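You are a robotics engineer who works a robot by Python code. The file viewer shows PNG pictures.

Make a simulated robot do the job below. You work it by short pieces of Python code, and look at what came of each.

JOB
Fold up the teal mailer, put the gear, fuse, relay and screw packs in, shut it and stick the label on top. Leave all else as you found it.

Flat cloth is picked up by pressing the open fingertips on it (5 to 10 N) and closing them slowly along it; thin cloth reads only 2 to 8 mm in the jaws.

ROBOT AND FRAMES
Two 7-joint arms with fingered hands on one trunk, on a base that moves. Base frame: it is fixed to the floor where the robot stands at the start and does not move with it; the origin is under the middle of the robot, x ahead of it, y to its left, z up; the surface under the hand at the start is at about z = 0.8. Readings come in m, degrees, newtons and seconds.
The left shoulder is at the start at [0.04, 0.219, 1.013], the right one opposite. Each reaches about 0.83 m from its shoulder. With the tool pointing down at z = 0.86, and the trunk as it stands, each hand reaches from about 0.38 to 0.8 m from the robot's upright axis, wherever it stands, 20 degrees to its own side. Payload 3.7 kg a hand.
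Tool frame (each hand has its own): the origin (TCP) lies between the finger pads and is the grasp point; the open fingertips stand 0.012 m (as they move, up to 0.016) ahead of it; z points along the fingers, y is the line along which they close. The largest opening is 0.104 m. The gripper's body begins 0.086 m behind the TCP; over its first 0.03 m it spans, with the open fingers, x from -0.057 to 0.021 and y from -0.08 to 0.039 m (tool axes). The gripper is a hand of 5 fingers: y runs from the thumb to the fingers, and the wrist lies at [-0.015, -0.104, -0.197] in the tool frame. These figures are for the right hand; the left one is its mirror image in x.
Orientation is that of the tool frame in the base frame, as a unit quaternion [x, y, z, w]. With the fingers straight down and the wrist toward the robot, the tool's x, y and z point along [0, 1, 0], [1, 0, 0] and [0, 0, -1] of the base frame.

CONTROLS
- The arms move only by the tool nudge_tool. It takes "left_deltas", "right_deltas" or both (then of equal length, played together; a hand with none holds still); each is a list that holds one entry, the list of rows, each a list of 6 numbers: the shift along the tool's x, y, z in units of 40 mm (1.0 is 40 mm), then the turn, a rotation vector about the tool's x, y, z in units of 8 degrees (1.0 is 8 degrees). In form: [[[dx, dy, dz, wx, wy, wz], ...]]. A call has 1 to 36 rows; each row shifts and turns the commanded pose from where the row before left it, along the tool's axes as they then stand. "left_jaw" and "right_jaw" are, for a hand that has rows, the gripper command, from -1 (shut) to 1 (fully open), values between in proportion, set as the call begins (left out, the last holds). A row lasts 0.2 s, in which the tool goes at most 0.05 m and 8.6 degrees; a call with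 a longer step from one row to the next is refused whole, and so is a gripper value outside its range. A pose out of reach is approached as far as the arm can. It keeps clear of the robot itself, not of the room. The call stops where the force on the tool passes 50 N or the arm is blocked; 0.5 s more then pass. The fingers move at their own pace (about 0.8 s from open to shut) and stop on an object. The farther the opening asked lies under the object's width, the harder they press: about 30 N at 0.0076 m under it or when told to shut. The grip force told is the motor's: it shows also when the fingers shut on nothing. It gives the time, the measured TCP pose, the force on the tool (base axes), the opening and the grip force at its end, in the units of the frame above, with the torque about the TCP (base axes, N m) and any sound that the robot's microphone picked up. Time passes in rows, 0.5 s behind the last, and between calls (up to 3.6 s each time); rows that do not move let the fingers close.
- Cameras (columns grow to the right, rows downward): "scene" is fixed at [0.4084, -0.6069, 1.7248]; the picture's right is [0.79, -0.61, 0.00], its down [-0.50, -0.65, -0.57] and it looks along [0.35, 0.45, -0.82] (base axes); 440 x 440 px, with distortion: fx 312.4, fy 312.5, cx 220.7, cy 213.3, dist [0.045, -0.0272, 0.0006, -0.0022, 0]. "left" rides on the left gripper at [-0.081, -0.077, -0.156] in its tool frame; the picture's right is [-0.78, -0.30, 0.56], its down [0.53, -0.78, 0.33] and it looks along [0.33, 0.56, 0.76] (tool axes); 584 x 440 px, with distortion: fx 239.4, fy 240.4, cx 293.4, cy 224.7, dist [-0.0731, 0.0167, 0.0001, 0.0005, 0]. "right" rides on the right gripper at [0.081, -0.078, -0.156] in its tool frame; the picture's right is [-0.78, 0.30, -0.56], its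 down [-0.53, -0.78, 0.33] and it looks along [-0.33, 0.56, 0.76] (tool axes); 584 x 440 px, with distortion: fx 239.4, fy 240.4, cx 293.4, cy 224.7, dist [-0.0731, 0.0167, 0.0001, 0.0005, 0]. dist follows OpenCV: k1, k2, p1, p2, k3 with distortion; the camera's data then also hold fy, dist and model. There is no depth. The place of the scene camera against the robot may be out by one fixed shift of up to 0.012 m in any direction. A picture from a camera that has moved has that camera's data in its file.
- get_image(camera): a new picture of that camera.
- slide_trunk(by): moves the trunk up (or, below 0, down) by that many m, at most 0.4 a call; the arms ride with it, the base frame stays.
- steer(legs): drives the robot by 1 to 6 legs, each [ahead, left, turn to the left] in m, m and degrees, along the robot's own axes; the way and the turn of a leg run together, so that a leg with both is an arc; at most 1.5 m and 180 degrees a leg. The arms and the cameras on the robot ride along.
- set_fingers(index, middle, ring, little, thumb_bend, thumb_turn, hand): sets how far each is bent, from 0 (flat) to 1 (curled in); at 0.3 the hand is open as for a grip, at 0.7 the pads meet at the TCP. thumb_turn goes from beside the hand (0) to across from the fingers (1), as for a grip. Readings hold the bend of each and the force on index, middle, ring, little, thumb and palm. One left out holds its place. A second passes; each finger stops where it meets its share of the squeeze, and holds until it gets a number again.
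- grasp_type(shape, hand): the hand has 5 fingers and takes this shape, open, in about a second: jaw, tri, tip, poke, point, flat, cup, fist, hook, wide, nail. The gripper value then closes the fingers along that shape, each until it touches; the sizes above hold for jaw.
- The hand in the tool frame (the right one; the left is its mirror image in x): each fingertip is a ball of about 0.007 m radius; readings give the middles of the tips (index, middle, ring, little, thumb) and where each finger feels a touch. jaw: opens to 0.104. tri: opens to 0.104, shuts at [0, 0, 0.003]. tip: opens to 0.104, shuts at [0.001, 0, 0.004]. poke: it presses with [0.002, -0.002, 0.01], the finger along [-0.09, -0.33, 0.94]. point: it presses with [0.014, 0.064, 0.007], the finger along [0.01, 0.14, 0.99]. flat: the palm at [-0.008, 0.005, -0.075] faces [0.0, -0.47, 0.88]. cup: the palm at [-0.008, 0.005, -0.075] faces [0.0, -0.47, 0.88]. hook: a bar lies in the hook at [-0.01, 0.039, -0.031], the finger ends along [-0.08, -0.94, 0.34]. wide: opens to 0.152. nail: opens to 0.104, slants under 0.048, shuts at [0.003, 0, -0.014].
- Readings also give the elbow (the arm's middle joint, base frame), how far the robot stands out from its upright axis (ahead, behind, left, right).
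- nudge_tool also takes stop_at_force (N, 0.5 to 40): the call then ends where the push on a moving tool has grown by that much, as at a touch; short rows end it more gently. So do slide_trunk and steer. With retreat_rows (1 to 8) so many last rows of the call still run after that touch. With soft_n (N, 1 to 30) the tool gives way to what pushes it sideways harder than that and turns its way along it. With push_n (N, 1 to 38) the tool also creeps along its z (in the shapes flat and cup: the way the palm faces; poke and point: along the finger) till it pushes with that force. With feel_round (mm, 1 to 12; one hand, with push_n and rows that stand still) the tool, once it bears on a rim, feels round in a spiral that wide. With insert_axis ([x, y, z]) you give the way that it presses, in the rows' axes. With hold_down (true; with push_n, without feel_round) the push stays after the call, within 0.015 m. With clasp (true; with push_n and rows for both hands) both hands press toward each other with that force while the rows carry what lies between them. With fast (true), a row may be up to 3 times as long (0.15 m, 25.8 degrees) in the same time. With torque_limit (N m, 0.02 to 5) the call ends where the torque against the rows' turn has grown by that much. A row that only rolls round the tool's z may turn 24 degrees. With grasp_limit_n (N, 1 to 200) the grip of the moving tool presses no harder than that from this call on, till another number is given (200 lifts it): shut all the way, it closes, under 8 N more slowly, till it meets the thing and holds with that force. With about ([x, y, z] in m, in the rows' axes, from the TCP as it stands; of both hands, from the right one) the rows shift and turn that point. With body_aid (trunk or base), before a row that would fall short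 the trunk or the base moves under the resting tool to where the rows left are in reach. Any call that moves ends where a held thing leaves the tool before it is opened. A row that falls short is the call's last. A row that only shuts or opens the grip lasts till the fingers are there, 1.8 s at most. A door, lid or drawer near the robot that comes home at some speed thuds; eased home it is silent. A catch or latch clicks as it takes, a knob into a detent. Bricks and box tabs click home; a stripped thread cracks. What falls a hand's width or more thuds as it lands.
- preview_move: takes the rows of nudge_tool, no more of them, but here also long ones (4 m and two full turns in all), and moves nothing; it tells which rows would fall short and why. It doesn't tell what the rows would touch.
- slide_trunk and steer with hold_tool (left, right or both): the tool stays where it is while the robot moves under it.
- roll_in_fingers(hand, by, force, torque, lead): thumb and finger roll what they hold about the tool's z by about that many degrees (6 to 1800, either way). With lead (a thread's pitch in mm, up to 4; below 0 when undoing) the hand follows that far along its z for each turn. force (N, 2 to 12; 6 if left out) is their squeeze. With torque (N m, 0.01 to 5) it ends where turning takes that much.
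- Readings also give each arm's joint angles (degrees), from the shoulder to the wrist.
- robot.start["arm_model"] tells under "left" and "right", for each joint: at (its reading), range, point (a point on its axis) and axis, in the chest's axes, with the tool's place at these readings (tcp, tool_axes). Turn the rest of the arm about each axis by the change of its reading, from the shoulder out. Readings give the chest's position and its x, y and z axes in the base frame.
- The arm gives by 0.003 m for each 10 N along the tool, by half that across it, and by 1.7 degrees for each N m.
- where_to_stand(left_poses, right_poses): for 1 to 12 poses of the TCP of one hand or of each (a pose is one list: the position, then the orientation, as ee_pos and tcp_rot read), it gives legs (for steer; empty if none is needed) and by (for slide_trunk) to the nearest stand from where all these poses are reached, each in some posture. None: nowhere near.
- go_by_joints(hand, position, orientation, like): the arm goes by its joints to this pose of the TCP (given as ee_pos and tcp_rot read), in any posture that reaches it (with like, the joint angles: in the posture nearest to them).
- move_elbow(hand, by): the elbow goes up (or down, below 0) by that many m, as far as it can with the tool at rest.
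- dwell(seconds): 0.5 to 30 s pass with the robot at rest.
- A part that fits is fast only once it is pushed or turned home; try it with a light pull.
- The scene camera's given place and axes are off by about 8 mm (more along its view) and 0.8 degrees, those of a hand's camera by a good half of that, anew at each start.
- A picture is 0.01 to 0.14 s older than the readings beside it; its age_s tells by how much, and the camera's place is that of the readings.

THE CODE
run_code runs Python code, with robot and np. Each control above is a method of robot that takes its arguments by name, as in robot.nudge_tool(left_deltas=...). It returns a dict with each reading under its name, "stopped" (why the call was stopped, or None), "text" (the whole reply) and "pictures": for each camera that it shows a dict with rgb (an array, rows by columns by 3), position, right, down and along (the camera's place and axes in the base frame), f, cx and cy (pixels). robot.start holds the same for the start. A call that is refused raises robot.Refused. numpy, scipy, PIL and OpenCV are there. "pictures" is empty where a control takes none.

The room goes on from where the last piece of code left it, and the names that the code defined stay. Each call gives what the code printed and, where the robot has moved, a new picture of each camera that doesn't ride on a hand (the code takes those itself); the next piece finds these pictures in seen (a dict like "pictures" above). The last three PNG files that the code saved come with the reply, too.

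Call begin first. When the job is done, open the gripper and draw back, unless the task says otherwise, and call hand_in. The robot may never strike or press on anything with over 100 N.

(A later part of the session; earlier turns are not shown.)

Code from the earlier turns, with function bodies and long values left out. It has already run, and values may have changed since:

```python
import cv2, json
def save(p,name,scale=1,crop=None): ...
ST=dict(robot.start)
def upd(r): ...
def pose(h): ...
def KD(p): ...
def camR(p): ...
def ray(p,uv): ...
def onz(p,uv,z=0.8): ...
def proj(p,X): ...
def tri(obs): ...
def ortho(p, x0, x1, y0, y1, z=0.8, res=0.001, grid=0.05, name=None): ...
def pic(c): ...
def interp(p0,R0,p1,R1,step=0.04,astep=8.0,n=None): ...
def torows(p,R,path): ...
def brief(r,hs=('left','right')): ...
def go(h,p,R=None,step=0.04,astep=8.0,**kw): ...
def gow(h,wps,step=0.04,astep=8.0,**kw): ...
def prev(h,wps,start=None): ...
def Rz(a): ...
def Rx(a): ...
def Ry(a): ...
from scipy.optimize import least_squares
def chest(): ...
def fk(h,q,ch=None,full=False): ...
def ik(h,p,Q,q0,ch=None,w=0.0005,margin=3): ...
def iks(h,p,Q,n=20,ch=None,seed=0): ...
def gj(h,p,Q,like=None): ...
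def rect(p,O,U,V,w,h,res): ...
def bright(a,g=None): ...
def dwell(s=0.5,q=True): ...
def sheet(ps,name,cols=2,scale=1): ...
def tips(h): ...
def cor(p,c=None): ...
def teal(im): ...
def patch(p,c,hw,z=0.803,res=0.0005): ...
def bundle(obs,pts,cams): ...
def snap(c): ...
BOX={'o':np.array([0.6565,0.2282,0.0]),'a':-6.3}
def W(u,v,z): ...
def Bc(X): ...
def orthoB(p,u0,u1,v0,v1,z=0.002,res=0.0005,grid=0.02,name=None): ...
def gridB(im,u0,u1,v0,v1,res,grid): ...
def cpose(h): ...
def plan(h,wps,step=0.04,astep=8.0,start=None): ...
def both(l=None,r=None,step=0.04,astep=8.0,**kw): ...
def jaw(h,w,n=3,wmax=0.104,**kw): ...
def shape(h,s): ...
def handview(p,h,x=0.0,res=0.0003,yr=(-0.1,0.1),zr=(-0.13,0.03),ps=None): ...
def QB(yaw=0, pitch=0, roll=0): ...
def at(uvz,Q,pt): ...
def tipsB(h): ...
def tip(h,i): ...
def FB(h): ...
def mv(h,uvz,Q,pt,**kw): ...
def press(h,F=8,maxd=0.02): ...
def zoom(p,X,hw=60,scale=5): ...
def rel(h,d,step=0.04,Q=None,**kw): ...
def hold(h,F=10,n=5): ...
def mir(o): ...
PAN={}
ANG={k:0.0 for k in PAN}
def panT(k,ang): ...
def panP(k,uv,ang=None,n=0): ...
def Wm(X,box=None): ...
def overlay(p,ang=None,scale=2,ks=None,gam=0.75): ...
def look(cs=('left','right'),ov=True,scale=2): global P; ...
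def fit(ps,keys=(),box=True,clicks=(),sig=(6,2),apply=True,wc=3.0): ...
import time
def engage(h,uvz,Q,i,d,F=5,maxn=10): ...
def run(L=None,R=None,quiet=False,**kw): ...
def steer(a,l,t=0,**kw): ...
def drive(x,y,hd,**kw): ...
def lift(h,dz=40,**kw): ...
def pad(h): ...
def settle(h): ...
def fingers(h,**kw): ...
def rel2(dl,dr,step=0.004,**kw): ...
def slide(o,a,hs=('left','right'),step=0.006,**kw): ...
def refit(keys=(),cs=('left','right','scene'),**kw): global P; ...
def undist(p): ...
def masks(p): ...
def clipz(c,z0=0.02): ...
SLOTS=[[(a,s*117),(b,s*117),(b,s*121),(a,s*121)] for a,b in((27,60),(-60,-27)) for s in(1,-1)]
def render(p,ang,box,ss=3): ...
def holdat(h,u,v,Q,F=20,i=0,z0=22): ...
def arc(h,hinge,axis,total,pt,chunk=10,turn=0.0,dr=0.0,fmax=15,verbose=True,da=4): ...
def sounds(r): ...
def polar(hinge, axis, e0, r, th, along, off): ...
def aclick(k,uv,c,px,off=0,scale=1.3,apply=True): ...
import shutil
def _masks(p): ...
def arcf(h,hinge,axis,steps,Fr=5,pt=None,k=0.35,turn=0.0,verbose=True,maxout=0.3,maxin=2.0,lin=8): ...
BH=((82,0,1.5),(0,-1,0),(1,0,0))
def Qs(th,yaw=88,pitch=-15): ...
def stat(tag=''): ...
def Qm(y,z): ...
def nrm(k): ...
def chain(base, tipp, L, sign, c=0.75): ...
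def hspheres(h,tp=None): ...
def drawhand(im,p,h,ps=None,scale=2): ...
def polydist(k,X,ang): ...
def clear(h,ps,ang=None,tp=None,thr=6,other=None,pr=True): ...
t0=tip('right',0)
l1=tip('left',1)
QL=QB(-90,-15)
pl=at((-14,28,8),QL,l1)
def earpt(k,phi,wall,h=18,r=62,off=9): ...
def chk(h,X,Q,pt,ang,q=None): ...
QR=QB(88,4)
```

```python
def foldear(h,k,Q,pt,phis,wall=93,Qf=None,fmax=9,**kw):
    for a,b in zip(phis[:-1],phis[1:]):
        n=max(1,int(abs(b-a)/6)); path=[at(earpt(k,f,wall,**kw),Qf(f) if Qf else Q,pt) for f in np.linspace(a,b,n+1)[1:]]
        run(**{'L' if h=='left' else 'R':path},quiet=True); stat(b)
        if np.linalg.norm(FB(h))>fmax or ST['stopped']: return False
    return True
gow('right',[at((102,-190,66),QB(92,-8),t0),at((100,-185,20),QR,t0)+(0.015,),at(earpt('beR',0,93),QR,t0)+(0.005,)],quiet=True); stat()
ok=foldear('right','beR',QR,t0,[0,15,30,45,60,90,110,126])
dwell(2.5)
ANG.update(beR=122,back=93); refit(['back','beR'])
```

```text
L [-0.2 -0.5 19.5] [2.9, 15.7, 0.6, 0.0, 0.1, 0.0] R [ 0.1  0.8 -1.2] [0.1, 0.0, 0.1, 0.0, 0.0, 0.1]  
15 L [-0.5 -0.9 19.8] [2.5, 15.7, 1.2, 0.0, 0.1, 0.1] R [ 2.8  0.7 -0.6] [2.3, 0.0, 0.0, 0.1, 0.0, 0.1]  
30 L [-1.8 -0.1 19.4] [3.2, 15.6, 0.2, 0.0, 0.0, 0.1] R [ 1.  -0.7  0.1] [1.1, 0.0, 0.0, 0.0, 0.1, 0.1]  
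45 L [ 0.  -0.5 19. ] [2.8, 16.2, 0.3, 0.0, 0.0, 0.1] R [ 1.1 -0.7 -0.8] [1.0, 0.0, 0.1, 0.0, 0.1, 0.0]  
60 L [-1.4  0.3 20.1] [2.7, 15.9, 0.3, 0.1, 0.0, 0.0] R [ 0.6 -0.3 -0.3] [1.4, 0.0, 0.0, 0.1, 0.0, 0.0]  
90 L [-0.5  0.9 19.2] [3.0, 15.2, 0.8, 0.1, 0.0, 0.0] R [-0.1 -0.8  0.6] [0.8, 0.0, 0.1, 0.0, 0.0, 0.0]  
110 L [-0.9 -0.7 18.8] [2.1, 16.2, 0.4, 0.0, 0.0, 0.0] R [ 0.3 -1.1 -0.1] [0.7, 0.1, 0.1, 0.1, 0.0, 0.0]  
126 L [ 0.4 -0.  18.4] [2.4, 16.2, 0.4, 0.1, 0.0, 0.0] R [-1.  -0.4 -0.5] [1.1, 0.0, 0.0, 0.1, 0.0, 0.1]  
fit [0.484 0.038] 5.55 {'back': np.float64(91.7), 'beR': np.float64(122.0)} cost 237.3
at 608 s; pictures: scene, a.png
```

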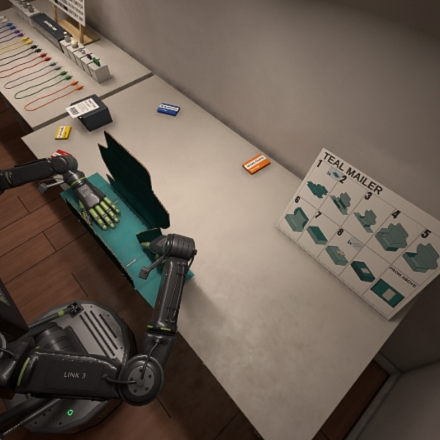

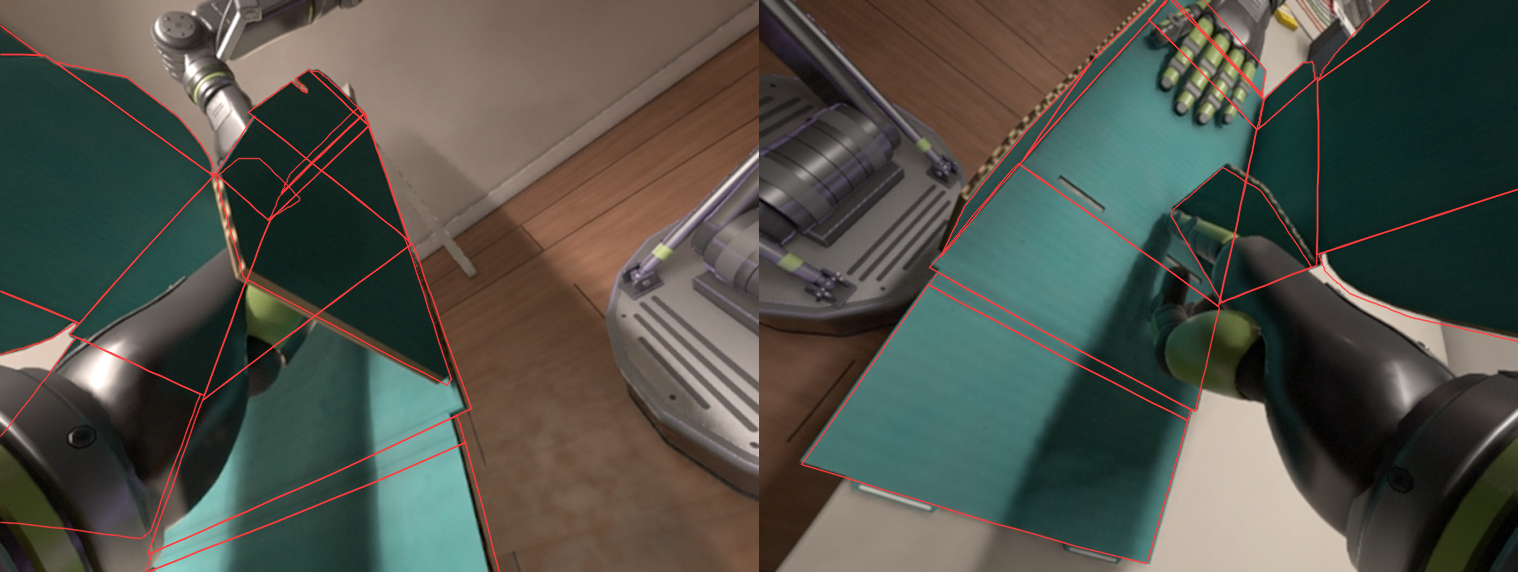

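```python
foldear('right','beR',QR,t0,[126,80])
ANG['beR']=92
gow('right',[at((10,-225,25),QR,t0)],quiet=True)
refit(['back','beR','front']); shutil.copy('a.png','b.png')
gow('right',[at((-100,-222,24),QR,t0),at((-100,-185,20),QR,t0)+(0.015,),at(earpt('feR',0,93),QR,t0)+(0.005,)],quiet=True); stat()
ok=foldear('right','feR',QR,t0,[0,15,30,60,90,110,126])
dwell(2.5)
foldear('right','feR',QR,t0,[126,80])
gow('right',[at((-10,-225,30),QR,t0)],quiet=True)
ANG.update(feR=92,front=92); refit(['back','beR','front','feR'])
```

```text
80 L [ 0.3 -0.2 19.3] [3.6, 14.8, 0.0, 0.0, 0.0, 0.0] R [-1.  -0.2  0.1] [0.0, 0.1, 0.0, 0.1, 0.0, 0.1]  
fit [0.4827 0.0392] 5.51 {'back': np.float64(90.9), 'beR': np.float64(86.4), 'front': np.float64(100.2)} cost 195.6
 L [-0.7 -0.  19.3] [2.3, 15.5, 0.3, 0.1, 0.0, 0.0] R [-0.8  0.1 -0.2] [0.0, 0.1, 0.1, 0.1, 0.0, 0.0]  
15 L [ 0.9 -1.2 17.9] [2.7, 15.9, 0.0, 0.1, 0.1, 0.0] R [-0.1  0.1 -0.4] [0.6, 0.1, 0.0, 0.0, 0.0, 0.0]  
30 L [ 0.5 -0.6 18.7] [2.6, 15.6, 0.3, 0.0, 0.0, 0.1] R [-4.4 -0.1  1. ] [4.1, 0.1, 0.0, 0.0, 0.1, 0.0]  
60 L [ 0.9 -0.1 17.9] [2.7, 15.5, 0.2, 0.0, 0.1, 0.0] R [-1.3 -0.8  0.5] [1.4, 0.1, 0.0, 0.0, 0.0, 0.1]  
90 L [ 0.1 -1.  19.3] [2.6, 15.0, 1.4, 0.1, 0.1, 0.1] R [ 0.7 -1.5  0.3] [0.8, 0.1, 0.0, 0.1, 0.0, 0.0]  
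110 L [ 1.   0.9 18.4] [2.1, 15.8, 1.1, 0.0, 0.0, 0.1] R [ 0.6 -0.9  0.3] [0.8, 0.0, 0.0, 0.0, 0.0, 0.1]  
126 L [ 0.9 -0.5 20.8] [5.2, 14.8, 0.1, 0.1, 0.0, 0.0] R [ 1.1 -0.1  1.1] [1.1, 0.1, 0.0, 0.0, 0.0, 0.0]  
80 L [ 0.7 -0.1 20.5] [1.3, 17.1, 0.0, 0.1, 0.0, 0.0] R [ 0.   0.2 -0.2] [0.0, 0.0, 0.1, 0.1, 0.0, 0.1]  
fit [0.4836 0.0396] 6.16 {'back': np.float64(90.6), 'beR': np.float64(86.7), 'front': np.float64(91.0), 'feR': np.float64(86.8)} cost 192.2
at 627 s; pictures: scene, b.png, a.png
```

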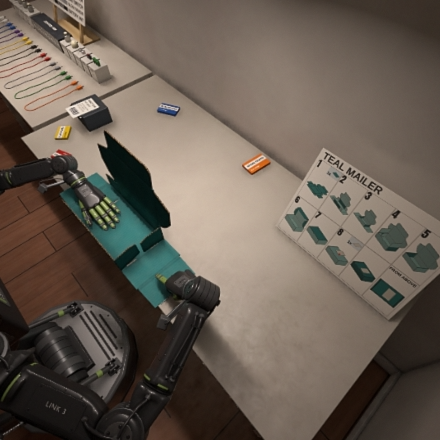

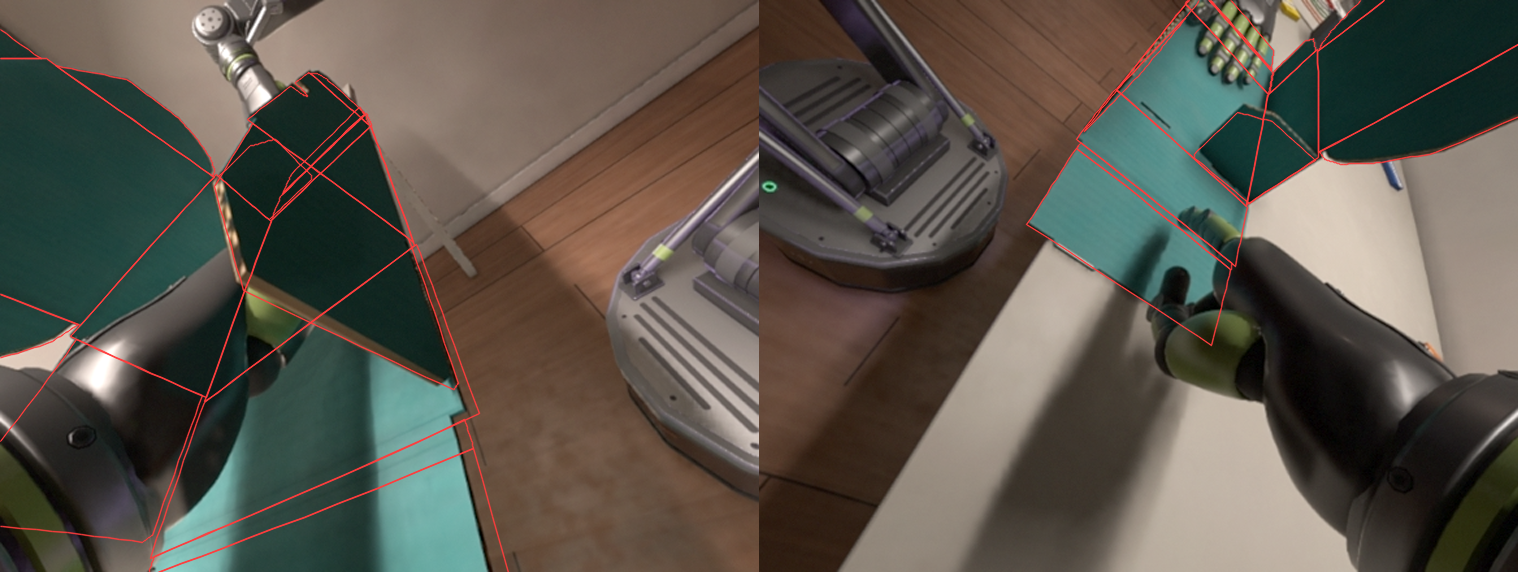

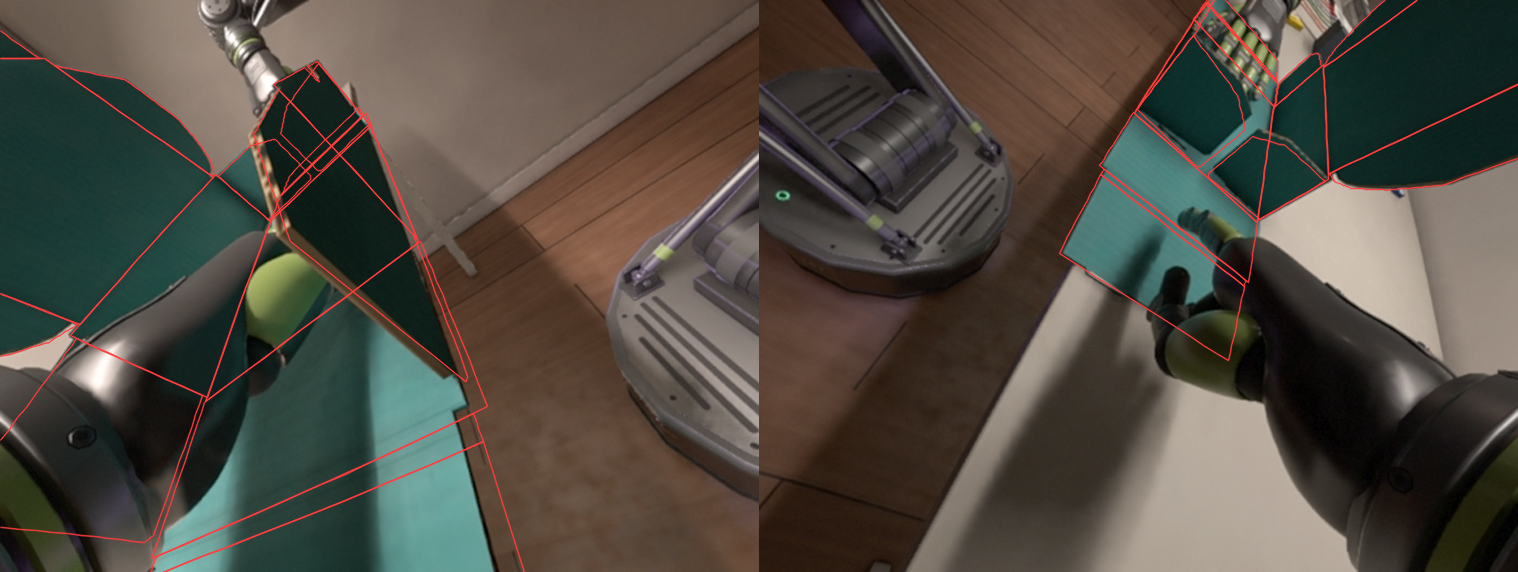

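```python
def edgepts():
    out=[]
    for k,v in PAN.items():
        o=np.array(v[3],float); n=len(o)
        for i in range(n):
            a,b=o[i],o[(i+1)%n]; L=np.linalg.norm(b-a); hinge=(i==n-1 and k!='base') or k=='base'
            m=max(1,int(L/9))
            for t in (np.arange(m)+0.5)/m: out.append((k,a+(b-a)*t,(b-a)/L))
    for sl in SLOTS:
        o=np.array(sl,float)
        for i in range(4):
            a,b=o[i],o[(i+1)%4]; L=np.linalg.norm(b-a)
            for t in ([0.5] if L<10 else [.2,.5,.8]): out.append(('base',a+(b-a)*t,(b-a)/L))
    return out
EP=edgepts(); EK=np.array([e[0] for e in EP]); EU=np.array([e[1] for e in EP]); ET=np.array([e[2] for e in EP])
def epw(ang,box,du=0):
    X=np.zeros((len(EK),3))
    for k in PAN: X[EK==k]=panP(k,EU[EK==k]+du*ET[EK==k],ang)
    return X
def visible(p,X,ang):
    c=(Rz(-BOX['a']).apply(p['position']-BOX['o'])-[0,0,0.801])*1000; vis=np.ones(len(X),bool)
    for k in PAN:
        R,t=panT(k,ang); cc=(c-t)@R-[0,0,1.5]; Y=(X-t)@R-[0,0,1.5]; den=cc[2]-Y[:,2]; s=cc[2]/np.where(abs(den)<1e-9,1e-9,den)
        H=cc+(Y-cc)*s[:,None]; L=np.linalg.norm(Y-cc,axis=1); poly=np.array(PAN[k][3],np.float32)
        for i in np.where((s>0)&((1-s)*L>5)&vis)[0]:
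            if cv2.pointPolygonTest(poly,(float(H[i,0]),float(H[i,1])),True)>-1.5: vis[i]=False
    Xw=Wm(X); dirs=Xw-p['position']; L=np.linalg.norm(dirs,axis=1); dirs/=L[:,None]
    for h in('left','right'):
        C,Rr,nm=hspheres(h); a,Q=pose(h); C=a+Q.apply(C)
        el=np.array(ST[h+'_elbow']); wr=a+Q.apply([-0.015*(1 if h=='right' else -1),-0.104,-0.197]); sh=fk(h,ST[h+'_joint angles'],full=True)[2][1]
        keep=np.array([not(h==p['cam'] and n in('cam','stalk')) for n in nm])
        C=np.vstack([C[keep],np.linspace(wr,el,12),np.linspace(el,sh,10)]); Rr=np.r_[Rr[keep],np.full(12,.05),np.full(10,.06)]
        D=C-p['position']; al=dirs@D.T; d2=(D**2).sum(1)[None]-al**2
        vis&=~((d2<(Rr[None]+0.003)**2)&(al>0)&(al<L[:,None])).any(1)
    return vis
def efit(ps,keys=(),box=True,rng=(9,6,4,3,2),pr=True):
    keys=list(keys); ps=list(ps); G=[]
    for p in ps:
        im=p['rgb'].astype(np.float32); s=im.sum(2); G.append([cv2.GaussianBlur(np.log(s+40),(0,0),0.9),cv2.GaussianBlur((im[...,1]-im[...,0])/(s+60)*3,(0,0),0.9)])
    def unpack(x):
        b=dict(BOX); a=dict(ANG)
        if box: b={'o':BOX['o']+np.array([x[0],x[1],0])/1000,'a':BOX['a']+x[2]/3}
        for i,k in enumerate(keys): a[k]=ANG[k]+x[3+i]
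        return a,b
    for rg in rng:
        obs=[]; X=epw(ANG,BOX); X2=epw(ANG,BOX,2)
        for p,g in zip(ps,G):
            uv=proj(p,Wm(X)); tv=proj(p,Wm(X2))-uv; H,Wd=g[0].shape
            ok=visible(p,X,ANG)&(uv[:,0]>5)&(uv[:,0]<Wd-5)&(uv[:,1]>5)&(uv[:,1]<H-5)&(np.linalg.norm(tv,axis=1)>0.3)
            idx=np.where(ok)[0]
            if not len(idx): continue
            nv=np.c_[-tv[idx,1],tv[idx,0]]; nv/=np.linalg.norm(nv,axis=1)[:,None]
            r_=rg if p['cam']!='scene' else max(1.5,rg/3); ss=np.arange(-r_-0.5,r_+0.51,0.5); Sx=(uv[idx,None]+nv[:,None]*ss[None,:,None]).astype(np.float32)
            gr=sum(np.abs(np.gradient(cv2.remap(c,Sx[...,0],Sx[...,1],cv2.INTER_LINEAR,borderMode=cv2.BORDER_REPLICATE),axis=1))*2 for c in g)
            sc=gr*np.exp(-0.5*(ss/(r_*1.2))**2); j=sc.argmax(1); mag=gr[np.arange(len(j)),j]; good=(mag>0.035)&(j>0)&(j<len(ss)-1)
            obs.append((p,idx[good],(uv[idx]+nv*ss[j][:,None])[good],nv[good],np.sqrt(np.minimum(mag[good],0.12)/0.12)))
        def f(x):
            a,b=unpack(x); Xw=Wm(epw(a,b),b)
            return np.concatenate([((proj(p,Xw[i])-t)*n).sum(1)*w for p,i,t,n,w in obs]+[0.15*x])
        s=least_squares(f,np.zeros(3+len(keys)),loss='cauchy',f_scale=max(1,rg/3),diff_step=None,x_scale=1,max_nfev=12)
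        a,b=unpack(s.x); BOX.update(b); ANG.update(a)
    sd=np.sqrt(np.diag(np.linalg.inv(s.jac.T@s.jac+1e-6*np.eye(len(s.x)))))
    if pr: print('efit',BOX['o'][:2].round(4),round(BOX['a'],2),{k:'%.1f±%.1f'%(ANG[k],sd[3+i]) for i,k in enumerate(keys)},'n',len(s.fun),'med',np.median(abs(s.fun)).round(2))
def overlay(p,ang=None,scale=2,ks=None,gam=0.6):
    im=cv2.resize(np.clip((p['rgb']/255.)**gam*270,0,255).astype(np.uint8),None,fx=scale,fy=scale,interpolation=cv2.INTER_CUBIC)
    if ks is not None: return im
    X=epw(ang or ANG,BOX); vis=visible(p,X,ang or ANG); a=proj(p,Wm(epw(ang or ANG,BOX,-2))); b=proj(p,Wm(epw(ang or ANG,BOX,2)))
    for x,y in zip(a[vis],b[vis]):
        if min(x.min(),y.min())>-500: cv2.line(im,tuple(np.round((x+0.5)*scale-0.5).astype(int)),tuple(np.round((y+0.5)*scale-0.5).astype(int)),(255,40,40),1,cv2.LINE_AA)
    return im
def ef(keys=(),cs=('left','right','scene'),name='a.png',**kw):
    global P
    P={c:snap(c) for c in cs}; efit(P.values(),keys,**kw)
    sheet([overlay(P[c],scale=1.3) for c in cs if c!='scene'],name)
BOX.update(o=np.array([0.485,0.037,0]),a=5.6); ANG.update(feR=98,beR=92,front=92,back=91)
t_=time.time(); ef(['front','back','lid','feR','beR','lfR']); print(time.time()-t_)
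```

```text
efit [0.4862 0.0421] 5.88 {'front': '86.3±0.2', 'back': '90.4±0.3', 'lid': '-5.7±0.4', 'feR': '94.9±0.8', 'beR': '93.1±1.0', 'lfR': '2.0±0.4'} n 1201 med 0.49
5.945842981338501
at 627 s; pictures: a.png
```

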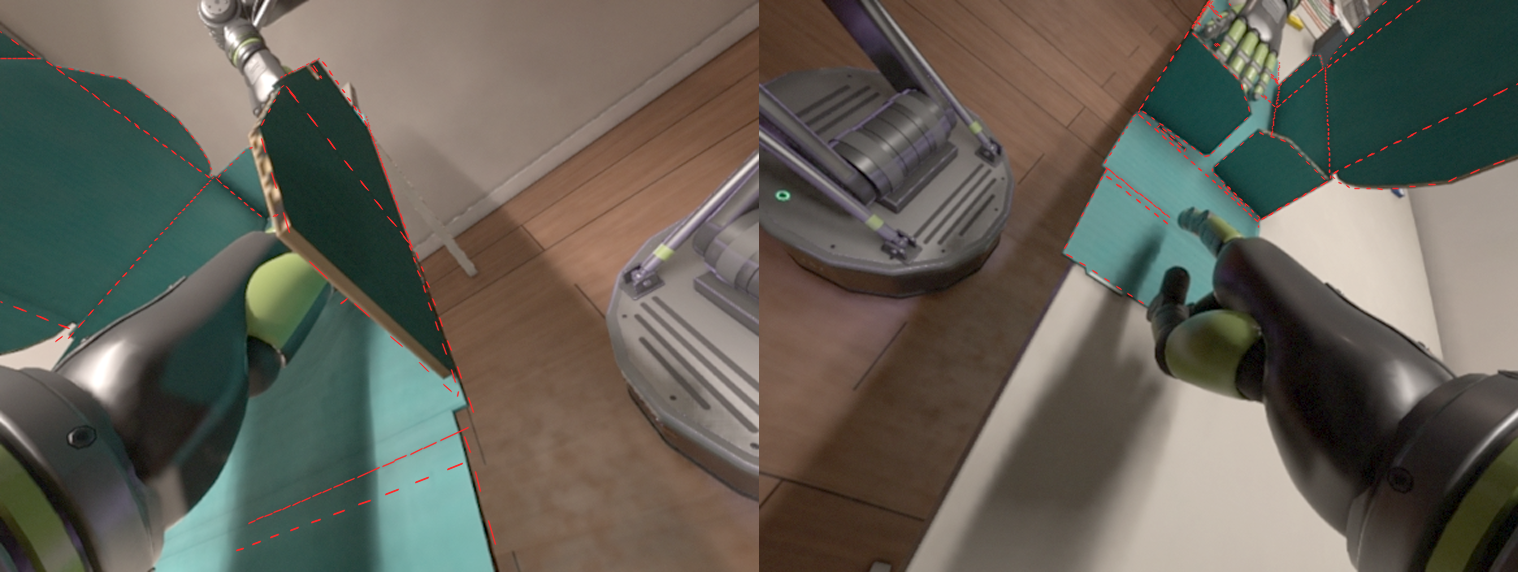

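```python
def holdpos(h,u,v,Q,F=15,i=0,z0=30):
    mv(h,(u,v,z0),Q,tip(h,i),quiet=True,step=0.03); mv(h,(u,v,12.5),Q,tip(h,i),quiet=True,step=0.01)
    for k in range(12):
        f=FB(h)[2]
        if f>F-1.5: break
        rel(h,(0,0,-np.clip((F-f)/4.0,1,2.5)),quiet=True)
    print('hold',tipsB(h)[i],FB(h))
def up(h,dz,step=0.03):
    p,Q=cpose(h); return go(h,p+[0,0,dz/1000],Q,quiet=True,step=step)
up('left',25); up('left',100); up('right',100)
both(at((0,230,130),QB(-85,0),tip('left',1)),at((0,-170,135),QB(60),t0),quiet=True)
shape('right','poke'); shape('left','point'); fingers('left',index=0.0); fingers('left',thumb_bend=1.0,thumb_turn=1.0)
drive(0.05,0.03,5.5)
r0_=tip('right',0); l0=tip('left',0); QR=QB(55); QL=QB(-88,4)
both(at((10,235,100),QL,l0),at((0,-25,120),QR,r0_))
ef(['front','back','lid','feR','beR'])
clear('right',at((0,-25,10),QR,r0_))
for phi in(0,60,125): chk('left',earpt('beL',phi,91),QL,l0,{**ANG,'beL':phi})
for phi in(0,60,125): chk('left',earpt('feL',phi,91),QL,l0,{**ANG,'feL':phi})
```

```text
base [0.0516, 0.0264, 5.5] None
t=641.2 stop=None
  l p=[0.4699 0.375  0.8848] F=[-0.4, 0.2, 0.0] w=0.0452 ff=[0.0, 0.0, 0.0, 0.0, 0.0, 0.0]
  r p=[0.4891 0.0137 0.9243] F=[-0.3, -0.2, -0.5] w=0.0000 ff=[0.0, 0.0, 0.0, 0.0, 0.0, 0.0]
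  err left [-0.0003 -0.0004  0.0002] 0.3 [  64.   56.  -37.   90.  104. -103.  -54.]
  err right [-0.0015 -0.0024  0.    ] 0.4 [ 86.  39. -63. 113.  85. -78.  18.]
efit [0.4867 0.0402] 6.12 {'front': '87.6±0.1', 'back': '90.4±0.2', 'lid': '-5.8±0.3', 'feR': '99.6±0.4', 'beR': '93.7±0.4'} n 1252 med 0.51
  clr r index3/base:0 index3/table:3
[ 91. 185.  20.] [ 65.  41. -45.  72.  93. -95. -63.] 0.0 index2/beL:0 index3/beL:0
[ 32. 162.  19.] [ 58.  48. -42.  91.  95. -92. -52.] 0.0 index3/beL:0
[26. 95. 19.] [ 59.  42. -45.  96.  91. -89. -42.] 0.0 index3/beL:1
[-91. 185.  20.] [ 45.  72. -39. 119. 106. -80. -47.] 0.0 index2/feL:-2 index3/feL:-2
[-32. 162.  19.] [ 50.  57. -39. 108.  99. -88. -45.] 0.0 index3/feL:0
[-26.  95.  19.] [ 54.  47. -43. 109.  92. -88. -36.] 0.0 index3/feL:1
at 641 s; pictures: scene, a.png
```

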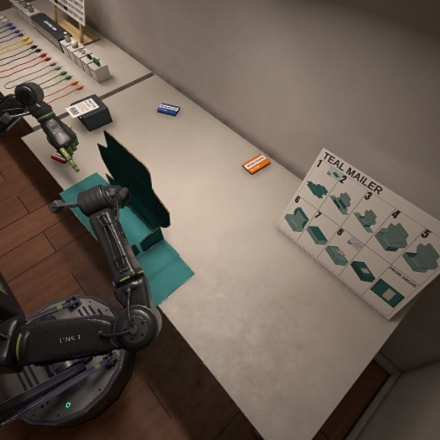

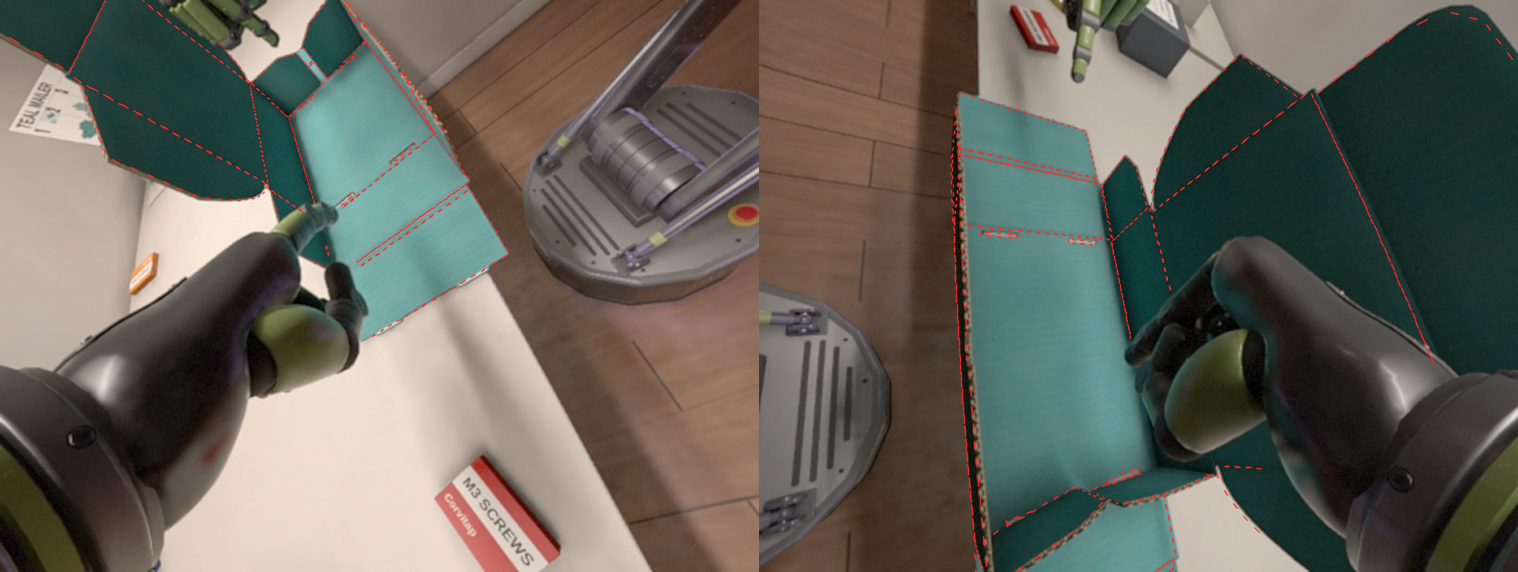

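```python
holdpos('right',0,-25,QR,15)
gow('left',[at((102,225,60),QL,l0),at((102,225,22),QL,l0),at((102,185,20),QL,l0)+(0.015,),at(earpt('beL',0,91),QL,l0)+(0.005,)],quiet=True); stat()
ok=foldear('left','beL',QL,l0,[0,20,45,90,122],wall=91)
dwell(2.5); foldear('left','beL',QL,l0,[122,80],wall=91); ANG['beL']=92
gow('left',[at((10,225,25),QL,l0),at((-102,222,24),QL,l0),at((-102,185,20),QL,l0)+(0.015,),at(earpt('feL',0,88),QL,l0)+(0.005,)],quiet=True); stat()
ok=foldear('left','feL',QL,l0,[0,20,45,90,121],wall=90)
dwell(2.5); foldear('left','feL',QL,l0,[121,80],wall=90); ANG['feL']=92
gow('left',[at((-10,215,40),QL,l0)],quiet=True)
ef(['front','back','lid','feR','beR','feL','beL','tuck'])
```

```text
hold [ -0.8 -24.5   9.1] [-0.4 -0.3 14.2]
 L [-0.3  0.1  0.3] [0.0, 0.0, 0.0, 0.0, 0.1, 0.1] R [-0.9 -1.8 16. ] [15.8, 0.0, 0.1, 0.0, 0.0, 0.1]  
20 L [0.6 0.3 0.2] [1.0, 0.0, 0.1, 0.0, 0.0, 0.0] R [-1.  -2.4 15.2] [15.7, 0.0, 0.0, 0.1, 0.1, 0.0]  
45 L [0.9 0.  0.4] [0.6, 0.1, 0.0, 0.0, 0.1, 0.0] R [-2.5 -2.8 15.6] [15.5, 0.0, 0.0, 0.1, 0.0, 0.0]  
90 L [ 0.6  0.8 -0.8] [0.7, 0.0, 0.1, 0.0, 0.0, 0.1] R [ 1.2 -0.1 14.7] [15.1, 0.1, 0.0, 0.0, 0.0, 0.1]  
122 L [-0.1  0.4 -0.1] [0.8, 0.0, 0.1, 0.0, 0.0, 0.0] R [ 0.1  0.3 13.3] [13.4, 0.0, 0.1, 0.0, 0.1, 0.0]  
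80 L [-0.4  0.4 -0.2] [0.0, 0.1, 0.0, 0.0, 0.1, 0.1] R [1.6 2.5 8.2] [8.8, 0.0, 0.1, 0.0, 0.0, 0.1]  
 L [ 0.6  0.3 -0.1] [0.0, 0.0, 0.1, 0.0, 0.0, 0.1] R [ 0.1 -0.3 10.1] [9.9, 0.0, 0.1, 0.1, 0.0, 0.0]  
20 L [-1.3 -0.2  0.7] [0.9, 0.0, 0.0, 0.1, 0.0, 0.0] R [ 0.1 -1.2  9.8] [9.5, 0.0, 0.0, 0.0, 0.1, 0.1]  
45 L [-0.6  0.7 -1.4] [1.1, 0.0, 0.0, 0.0, 0.0, 0.0] R [ 0.  -0.5  8.8] [9.5, 0.0, 0.0, 0.0, 0.1, 0.0]  
90 L [-1.   1.7 -1. ] [0.8, 0.0, 0.0, 0.0, 0.1, 0.0] R [0.4 1.1 9.8] [9.8, 0.0, 0.1, 0.0, 0.1, 0.1]  
121 L [-0.2  0.6  0.6] [0.9, 0.0, 0.0, 0.0, 0.1, 0.0] R [-0.7  0.3  9.9] [9.9, 0.1, 0.0, 0.1, 0.0, 0.1]  
80 L [-0.8 -1.1 -0.5] [0.1, 0.0, 0.1, 0.0, 0.0, 0.0] R [0.4 1.4 9. ] [9.5, 0.0, 0.0, 0.0, 0.0, 0.0]  
efit [0.486  0.0395] 5.97 {'front': '88.2±0.1', 'back': '88.8±0.2', 'lid': '-6.3±0.4', 'feR': '100.7±0.4', 'beR': '93.9±0.4', 'feL': '90.3±0.4', 'beL': '91.7±0.4', 'tuck': '0.0±0.7'} n 1109 med 0.49
at 678 s; pictures: scene, a.png
```

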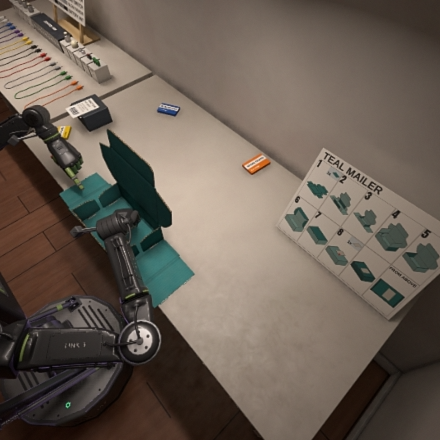

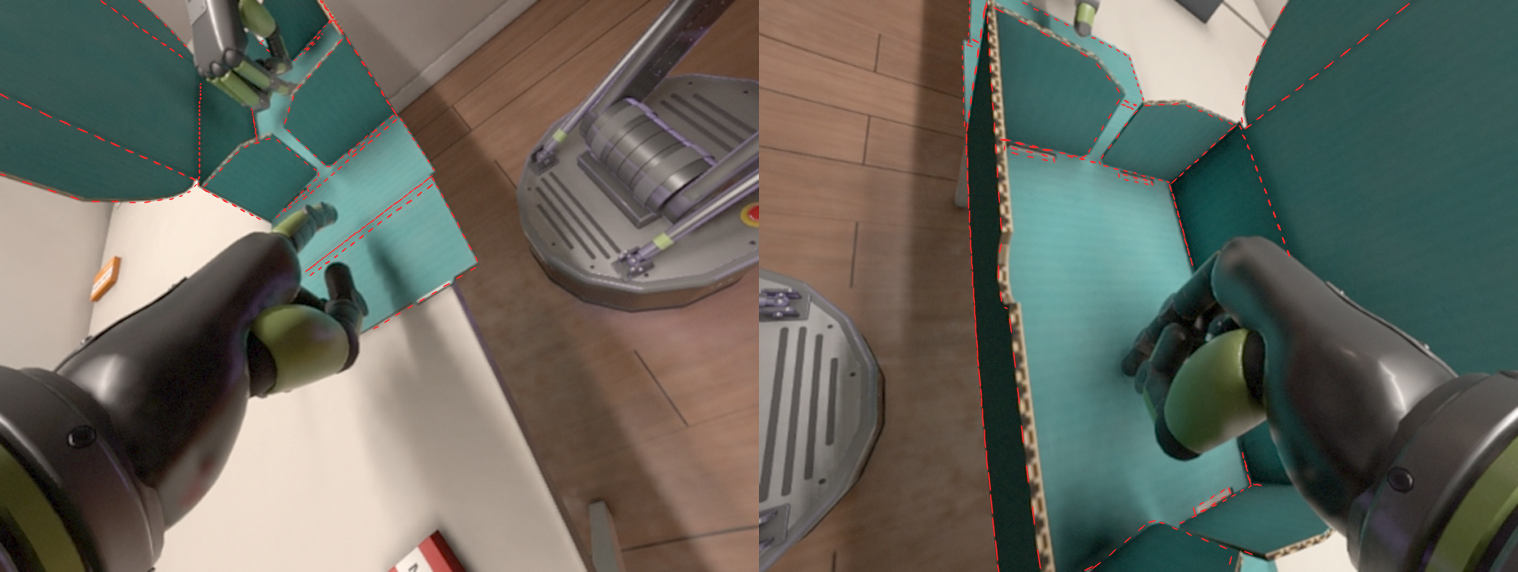

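```python
up('right',20); up('right',110); up('left',90)
both(at((0,250,140),QB(-30,0),l0),None,quiet=True)
drive(-0.14,0.06,5.5)
QR=QB(50)
both(at((-110,268,60),QB(0,-22),l0),at((0,-45,120),QR,r0_))
ef(['front','back','lid','feR','beR','feL','beL'])
print('edge u',Bc([0.4293-0.0838*0.30,0.30,0.801]))
def sidept(s,so,roll,u,r=57,off=9):
    n='L' if s>0 else 'R'
    return panP('si'+n,(u,s*(212+r)),{**ANG,'so'+n:so,'st'+n:roll/2,'si'+n:roll/2},n=-off)[0]
def sideang(s,so,roll):
    n='L' if s>0 else 'R'; return {**ANG,'so'+n:so,'st'+n:roll/2,'si'+n:roll/2}
QL=QB(0,-22); q=None
for so,ro,u in((0,0,-68),(20,10,-58),(60,20,-58),(90,20,-58),(90,60,-58),(90,90,-58)): q=chk('left',sidept(1,so,ro,u),QL,l0,sideang(1,so,ro),q)
```

```text
base [-0.1388, 0.0618, 5.3] None
t=686.6 stop=None
  l p=[0.229  0.3328 0.8609] F=[0.0, -0.4, 0.1] w=0.0452 ff=[0.0, 0.0, 0.0, 0.0, 0.0, 0.1]
  r p=[0.4291 0.0096 0.9272] F=[0.1, 0.8, -0.8] w=0.0000 ff=[0.0, 0.1, 0.0, 0.0, 0.1, 0.1]
  err left [-0.0382  0.035   0.0576] 18.6 [ 44.  76. -34. 144.  56. -73.  49.]
  err right [-0.0633  0.0161  0.0029] 1.8 [ 86.  33. -62.  83.  86. -78.  -5.]
efit [0.4852 0.0391] 6.0 {'front': '88.2±0.2', 'back': '87.6±0.3', 'lid': '-4.7±0.4', 'feR': '99.2±0.5', 'beR': '92.3±1.2', 'feL': '90.4±0.4', 'beL': '92.5±0.5'} n 1186 med 0.48
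edge u [-0.0533  0.268  -0.    ]
[-68. 269.  -8.] [ 27.  52. -49. 131.   2. -73.  66.] 0.0 index2/siL:-1 index3/siL:-6
[-58. 260.  52.] [ 36.  50. -46. 134.  12. -82.  61.] 0.0 index2/siL:-8 index3/siL:-8
[-58. 187. 131.] [  53.   32.  -49.  133.   16. -104.   59.] 0.0 index2/siL:-2 index3/siL:-2
[-58. 114. 144.] [  60.   18.  -56.  126.   11. -111.   61.] 0.0 index3/siL:1
[-58.  78. 123.] [  59.   13.  -61.  121.    6. -110.   64.] 0.0 index3/siL:2
[-58.  64.  94.] [  56.   12.  -65.  119.    3. -107.   66.] 0.0 index3/siL:3
at 687 s; pictures: scene, a.png
```

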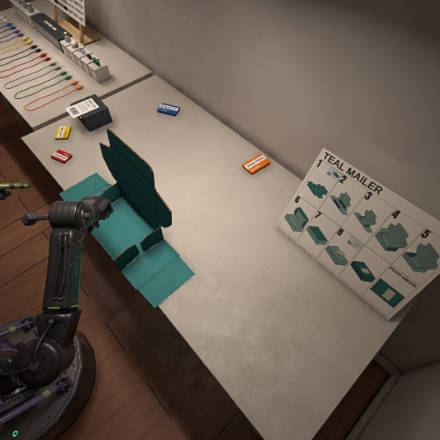

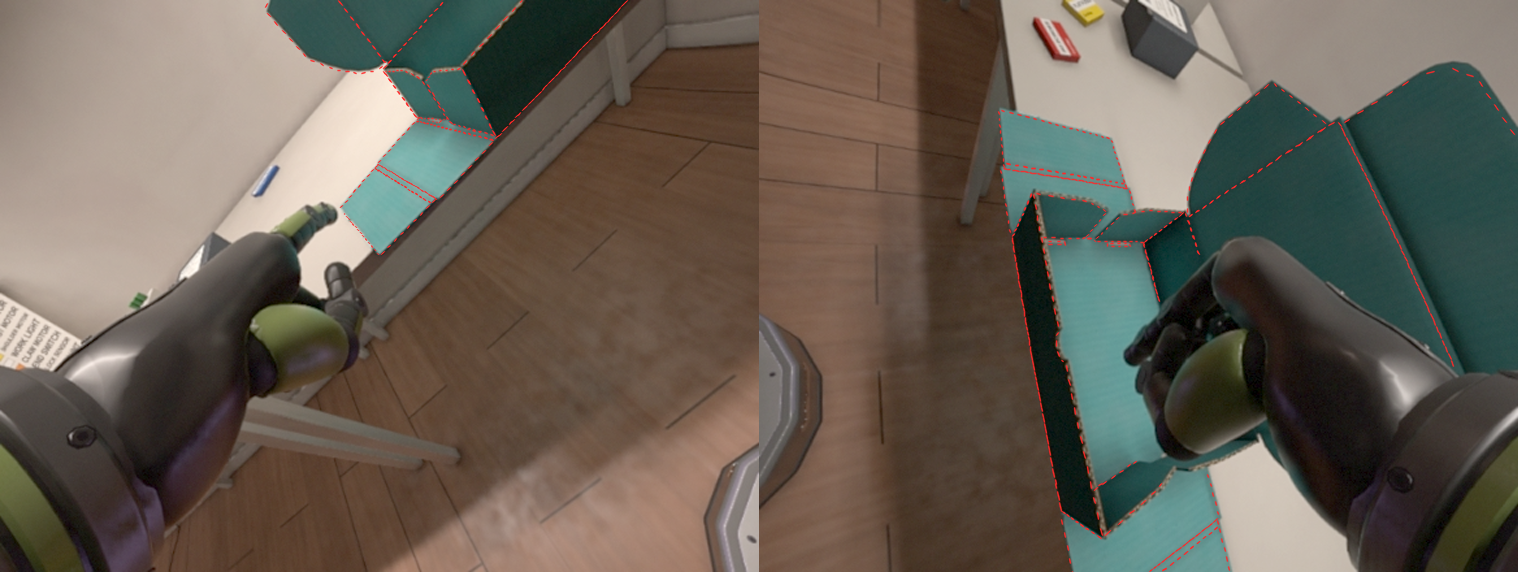

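```python
drive(-0.20,0.05,5.3)
QL=QB(-8,-28)
mv('right',(0,-45,120),QR,r0_); mv('left',(-105,268,30),QL,l0)
ef(['front','back','lid'])
q=None
for so,ro,u,pt_,off in((0,0,-68,-28,13),(20,10,-62,-28,13),(60,20,-60,-22,10),(90,20,-58,-15,9),(90,60,-58,-12,9),(90,90,-58,-12,9)): q=chk('left',sidept(1,so,ro,u,off=off),QB(-8,pt_),l0,sideang(1,so,ro),q)
holdpos('right',0,-45,QR,16)
gow('left',[at((-100,268,-13),QL,l0)+(0.015,),at((-68,268,-13),QL,l0)+(0.008,)]); stat()
```

```text
base [-0.2023, 0.0492, 5.3] None
t=689.5 stop=None
  r p=[ 0.4935 -0.0063  0.9254] F=[-0.1, -0.4, -0.2] w=0.0000 ff=[0.0, 0.0, 0.0, 0.0, 0.1, 0.0]
  err right [0.0019 0.0006 0.0011] 0.3 [ 94.  12. -61.  29.  86. -77. -35.]
t=690.9 stop=None
  l p=[0.2811 0.3105 0.764 ] F=[-0.1, 0.6, 0.1] w=0.0452 ff=[0.1, 0.0, 0.0, 0.0, 0.0, 0.0]
  err left [ 0.0022  0.0017 -0.0012] 0.2 [ 27.  57. -43. 127.   8. -57.  59.]
efit [0.4844 0.0398] 5.96 {'front': '88.2±0.1', 'back': '87.0±0.2', 'lid': '-4.2±0.4'} n 1112 med 0.49
[-68. 269. -12.] [ 27.  52. -45. 116.   5. -49.  58.] 0.0 index2/siL:1 index3/siL:-1
[-62. 262.  49.] [ 35.  52. -44. 120.  14. -57.  54.] 0.0 index2/siL:-2 index3/siL:-2
[-60. 188. 131.] [ 55.  38. -46. 121.  26. -84.  50.] 0.0 index2/siL:1 index3/siL:1
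[-58. 114. 144.] [ 65.  24. -50. 113.  29. -97.  51.] 0.0 index3/siL:1
[-58.  78. 123.] [ 66.  18. -53. 108.  28. -98.  53.] 0.0 index3/siL:2
[-58.  64.  94.] [ 63.  17. -56. 107.  24. -96.  55.] 0.0 index3/siL:3
hold [  0.1 -47.4   9.9] [-0.8 -1.7 15.6]
t=699.6 stop=None
  l p=[0.3147 0.314  0.7226] F=[-0.1, -0.5, 0.0] w=0.0452 ff=[0.1, 0.1, 0.0, 0.0, 0.0, 0.0]
  err left [-0.0004  0.0005  0.0004] 0.0 [ 26.  51. -44. 116.   4. -49.  58.]
 L [-0.2 -0.5  0. ] [0.1, 0.1, 0.0, 0.0, 0.0, 0.0] R [ 3.8  1.6 12.6] [12.8, 0.1, 0.0, 0.1, 0.0, 0.1]
at 700 s; pictures: scene, a.png
```

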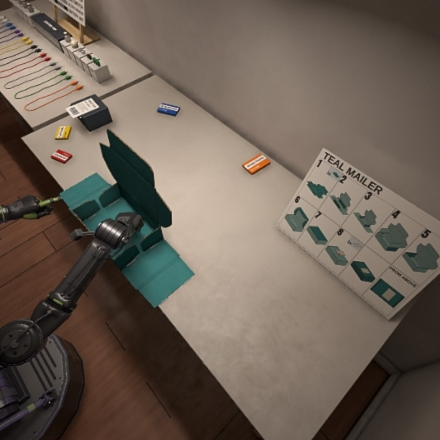

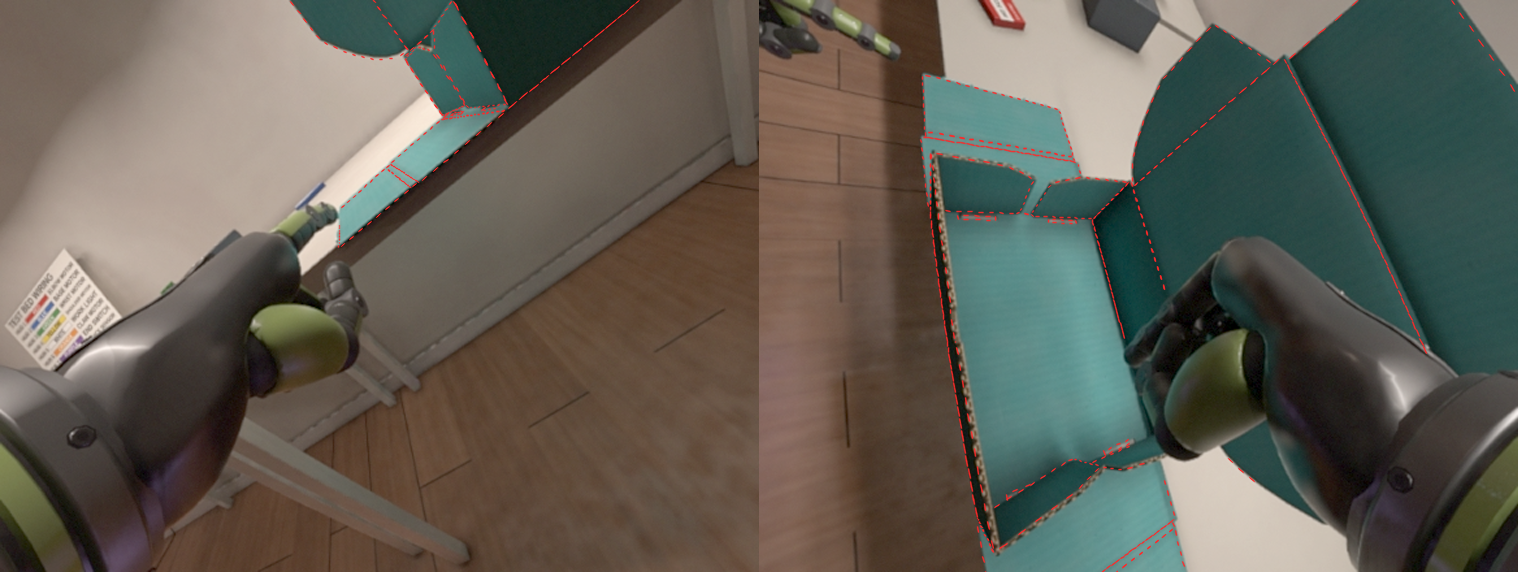

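```python
def sidemove(h,s,states,pt,yaw,fmax=8,r=57):
    # states: (so,roll,u,pitch,off)
    for a,b in zip(states[:-1],states[1:]):
        a=np.array(a,float);b=np.array(b,float); n=max(1,int(np.ceil((abs(b[0]-a[0])+abs(b[1]-a[1])/2)/4)))
        path=[at(sidept(s,x[0],x[1],x[2],r=r,off=x[4]),QB(yaw,x[3]),pt) for x in np.linspace(a,b,n+1)[1:]]
        run(**{'L' if h=='left' else 'R':path},quiet=True); stat(str(b[:2])); 
        err=np.linalg.norm(pose(h)[0]-path[-1][0])
        if np.linalg.norm(FB(h))>fmax or ST['stopped'] or err>0.01: print('ABORT',err); return False
    return True
sidemove('left',1,[(0,0,-68,-28,13),(6,4,-68,-28,13),(20,12,-62,-28,13),(45,14,-60,-24,11),(70,14,-58,-20,10)],l0,-8)
ANG.update(sideang(1,70,14)); ef(['soL','stL','siL'])
```

```text
[6. 4.] L [-0.2  0.1  0.4] [0.6, 0.1, 0.0, 0.0, 0.1, 0.1] R [ 3.5  2.7 12.1] [12.2, 0.0, 0.0, 0.0, 0.0, 0.1]  
[20. 12.] L [-0.3  0.5 -0.6] [1.0, 0.1, 0.0, 0.0, 0.1, 0.1] R [1.8 2.3 9.7] [9.4, 0.0, 0.0, 0.0, 0.0, 0.0]  
[45. 14.] L [ 0.1  0.5 -0.2] [1.0, 0.0, 0.1, 0.0, 0.1, 0.0] R [-0.3  0.2 10.8] [10.4, 0.1, 0.0, 0.0, 0.0, 0.0]  
[70. 14.] L [-0.4  1.1 -0.2] [0.8, 0.0, 0.1, 0.1, 0.2, 0.0] R [ 0.2  1.1 10. ] [10.4, 0.1, 0.0, 0.0, 0.0, 0.0]  
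efit [0.4818 0.037 ] 5.46 {'soL': '66.8±0.3', 'stL': '37.1±2.4', 'siL': '-21.5±2.5'} n 1332 med 0.49
at 707 s; pictures: scene, a.png
```

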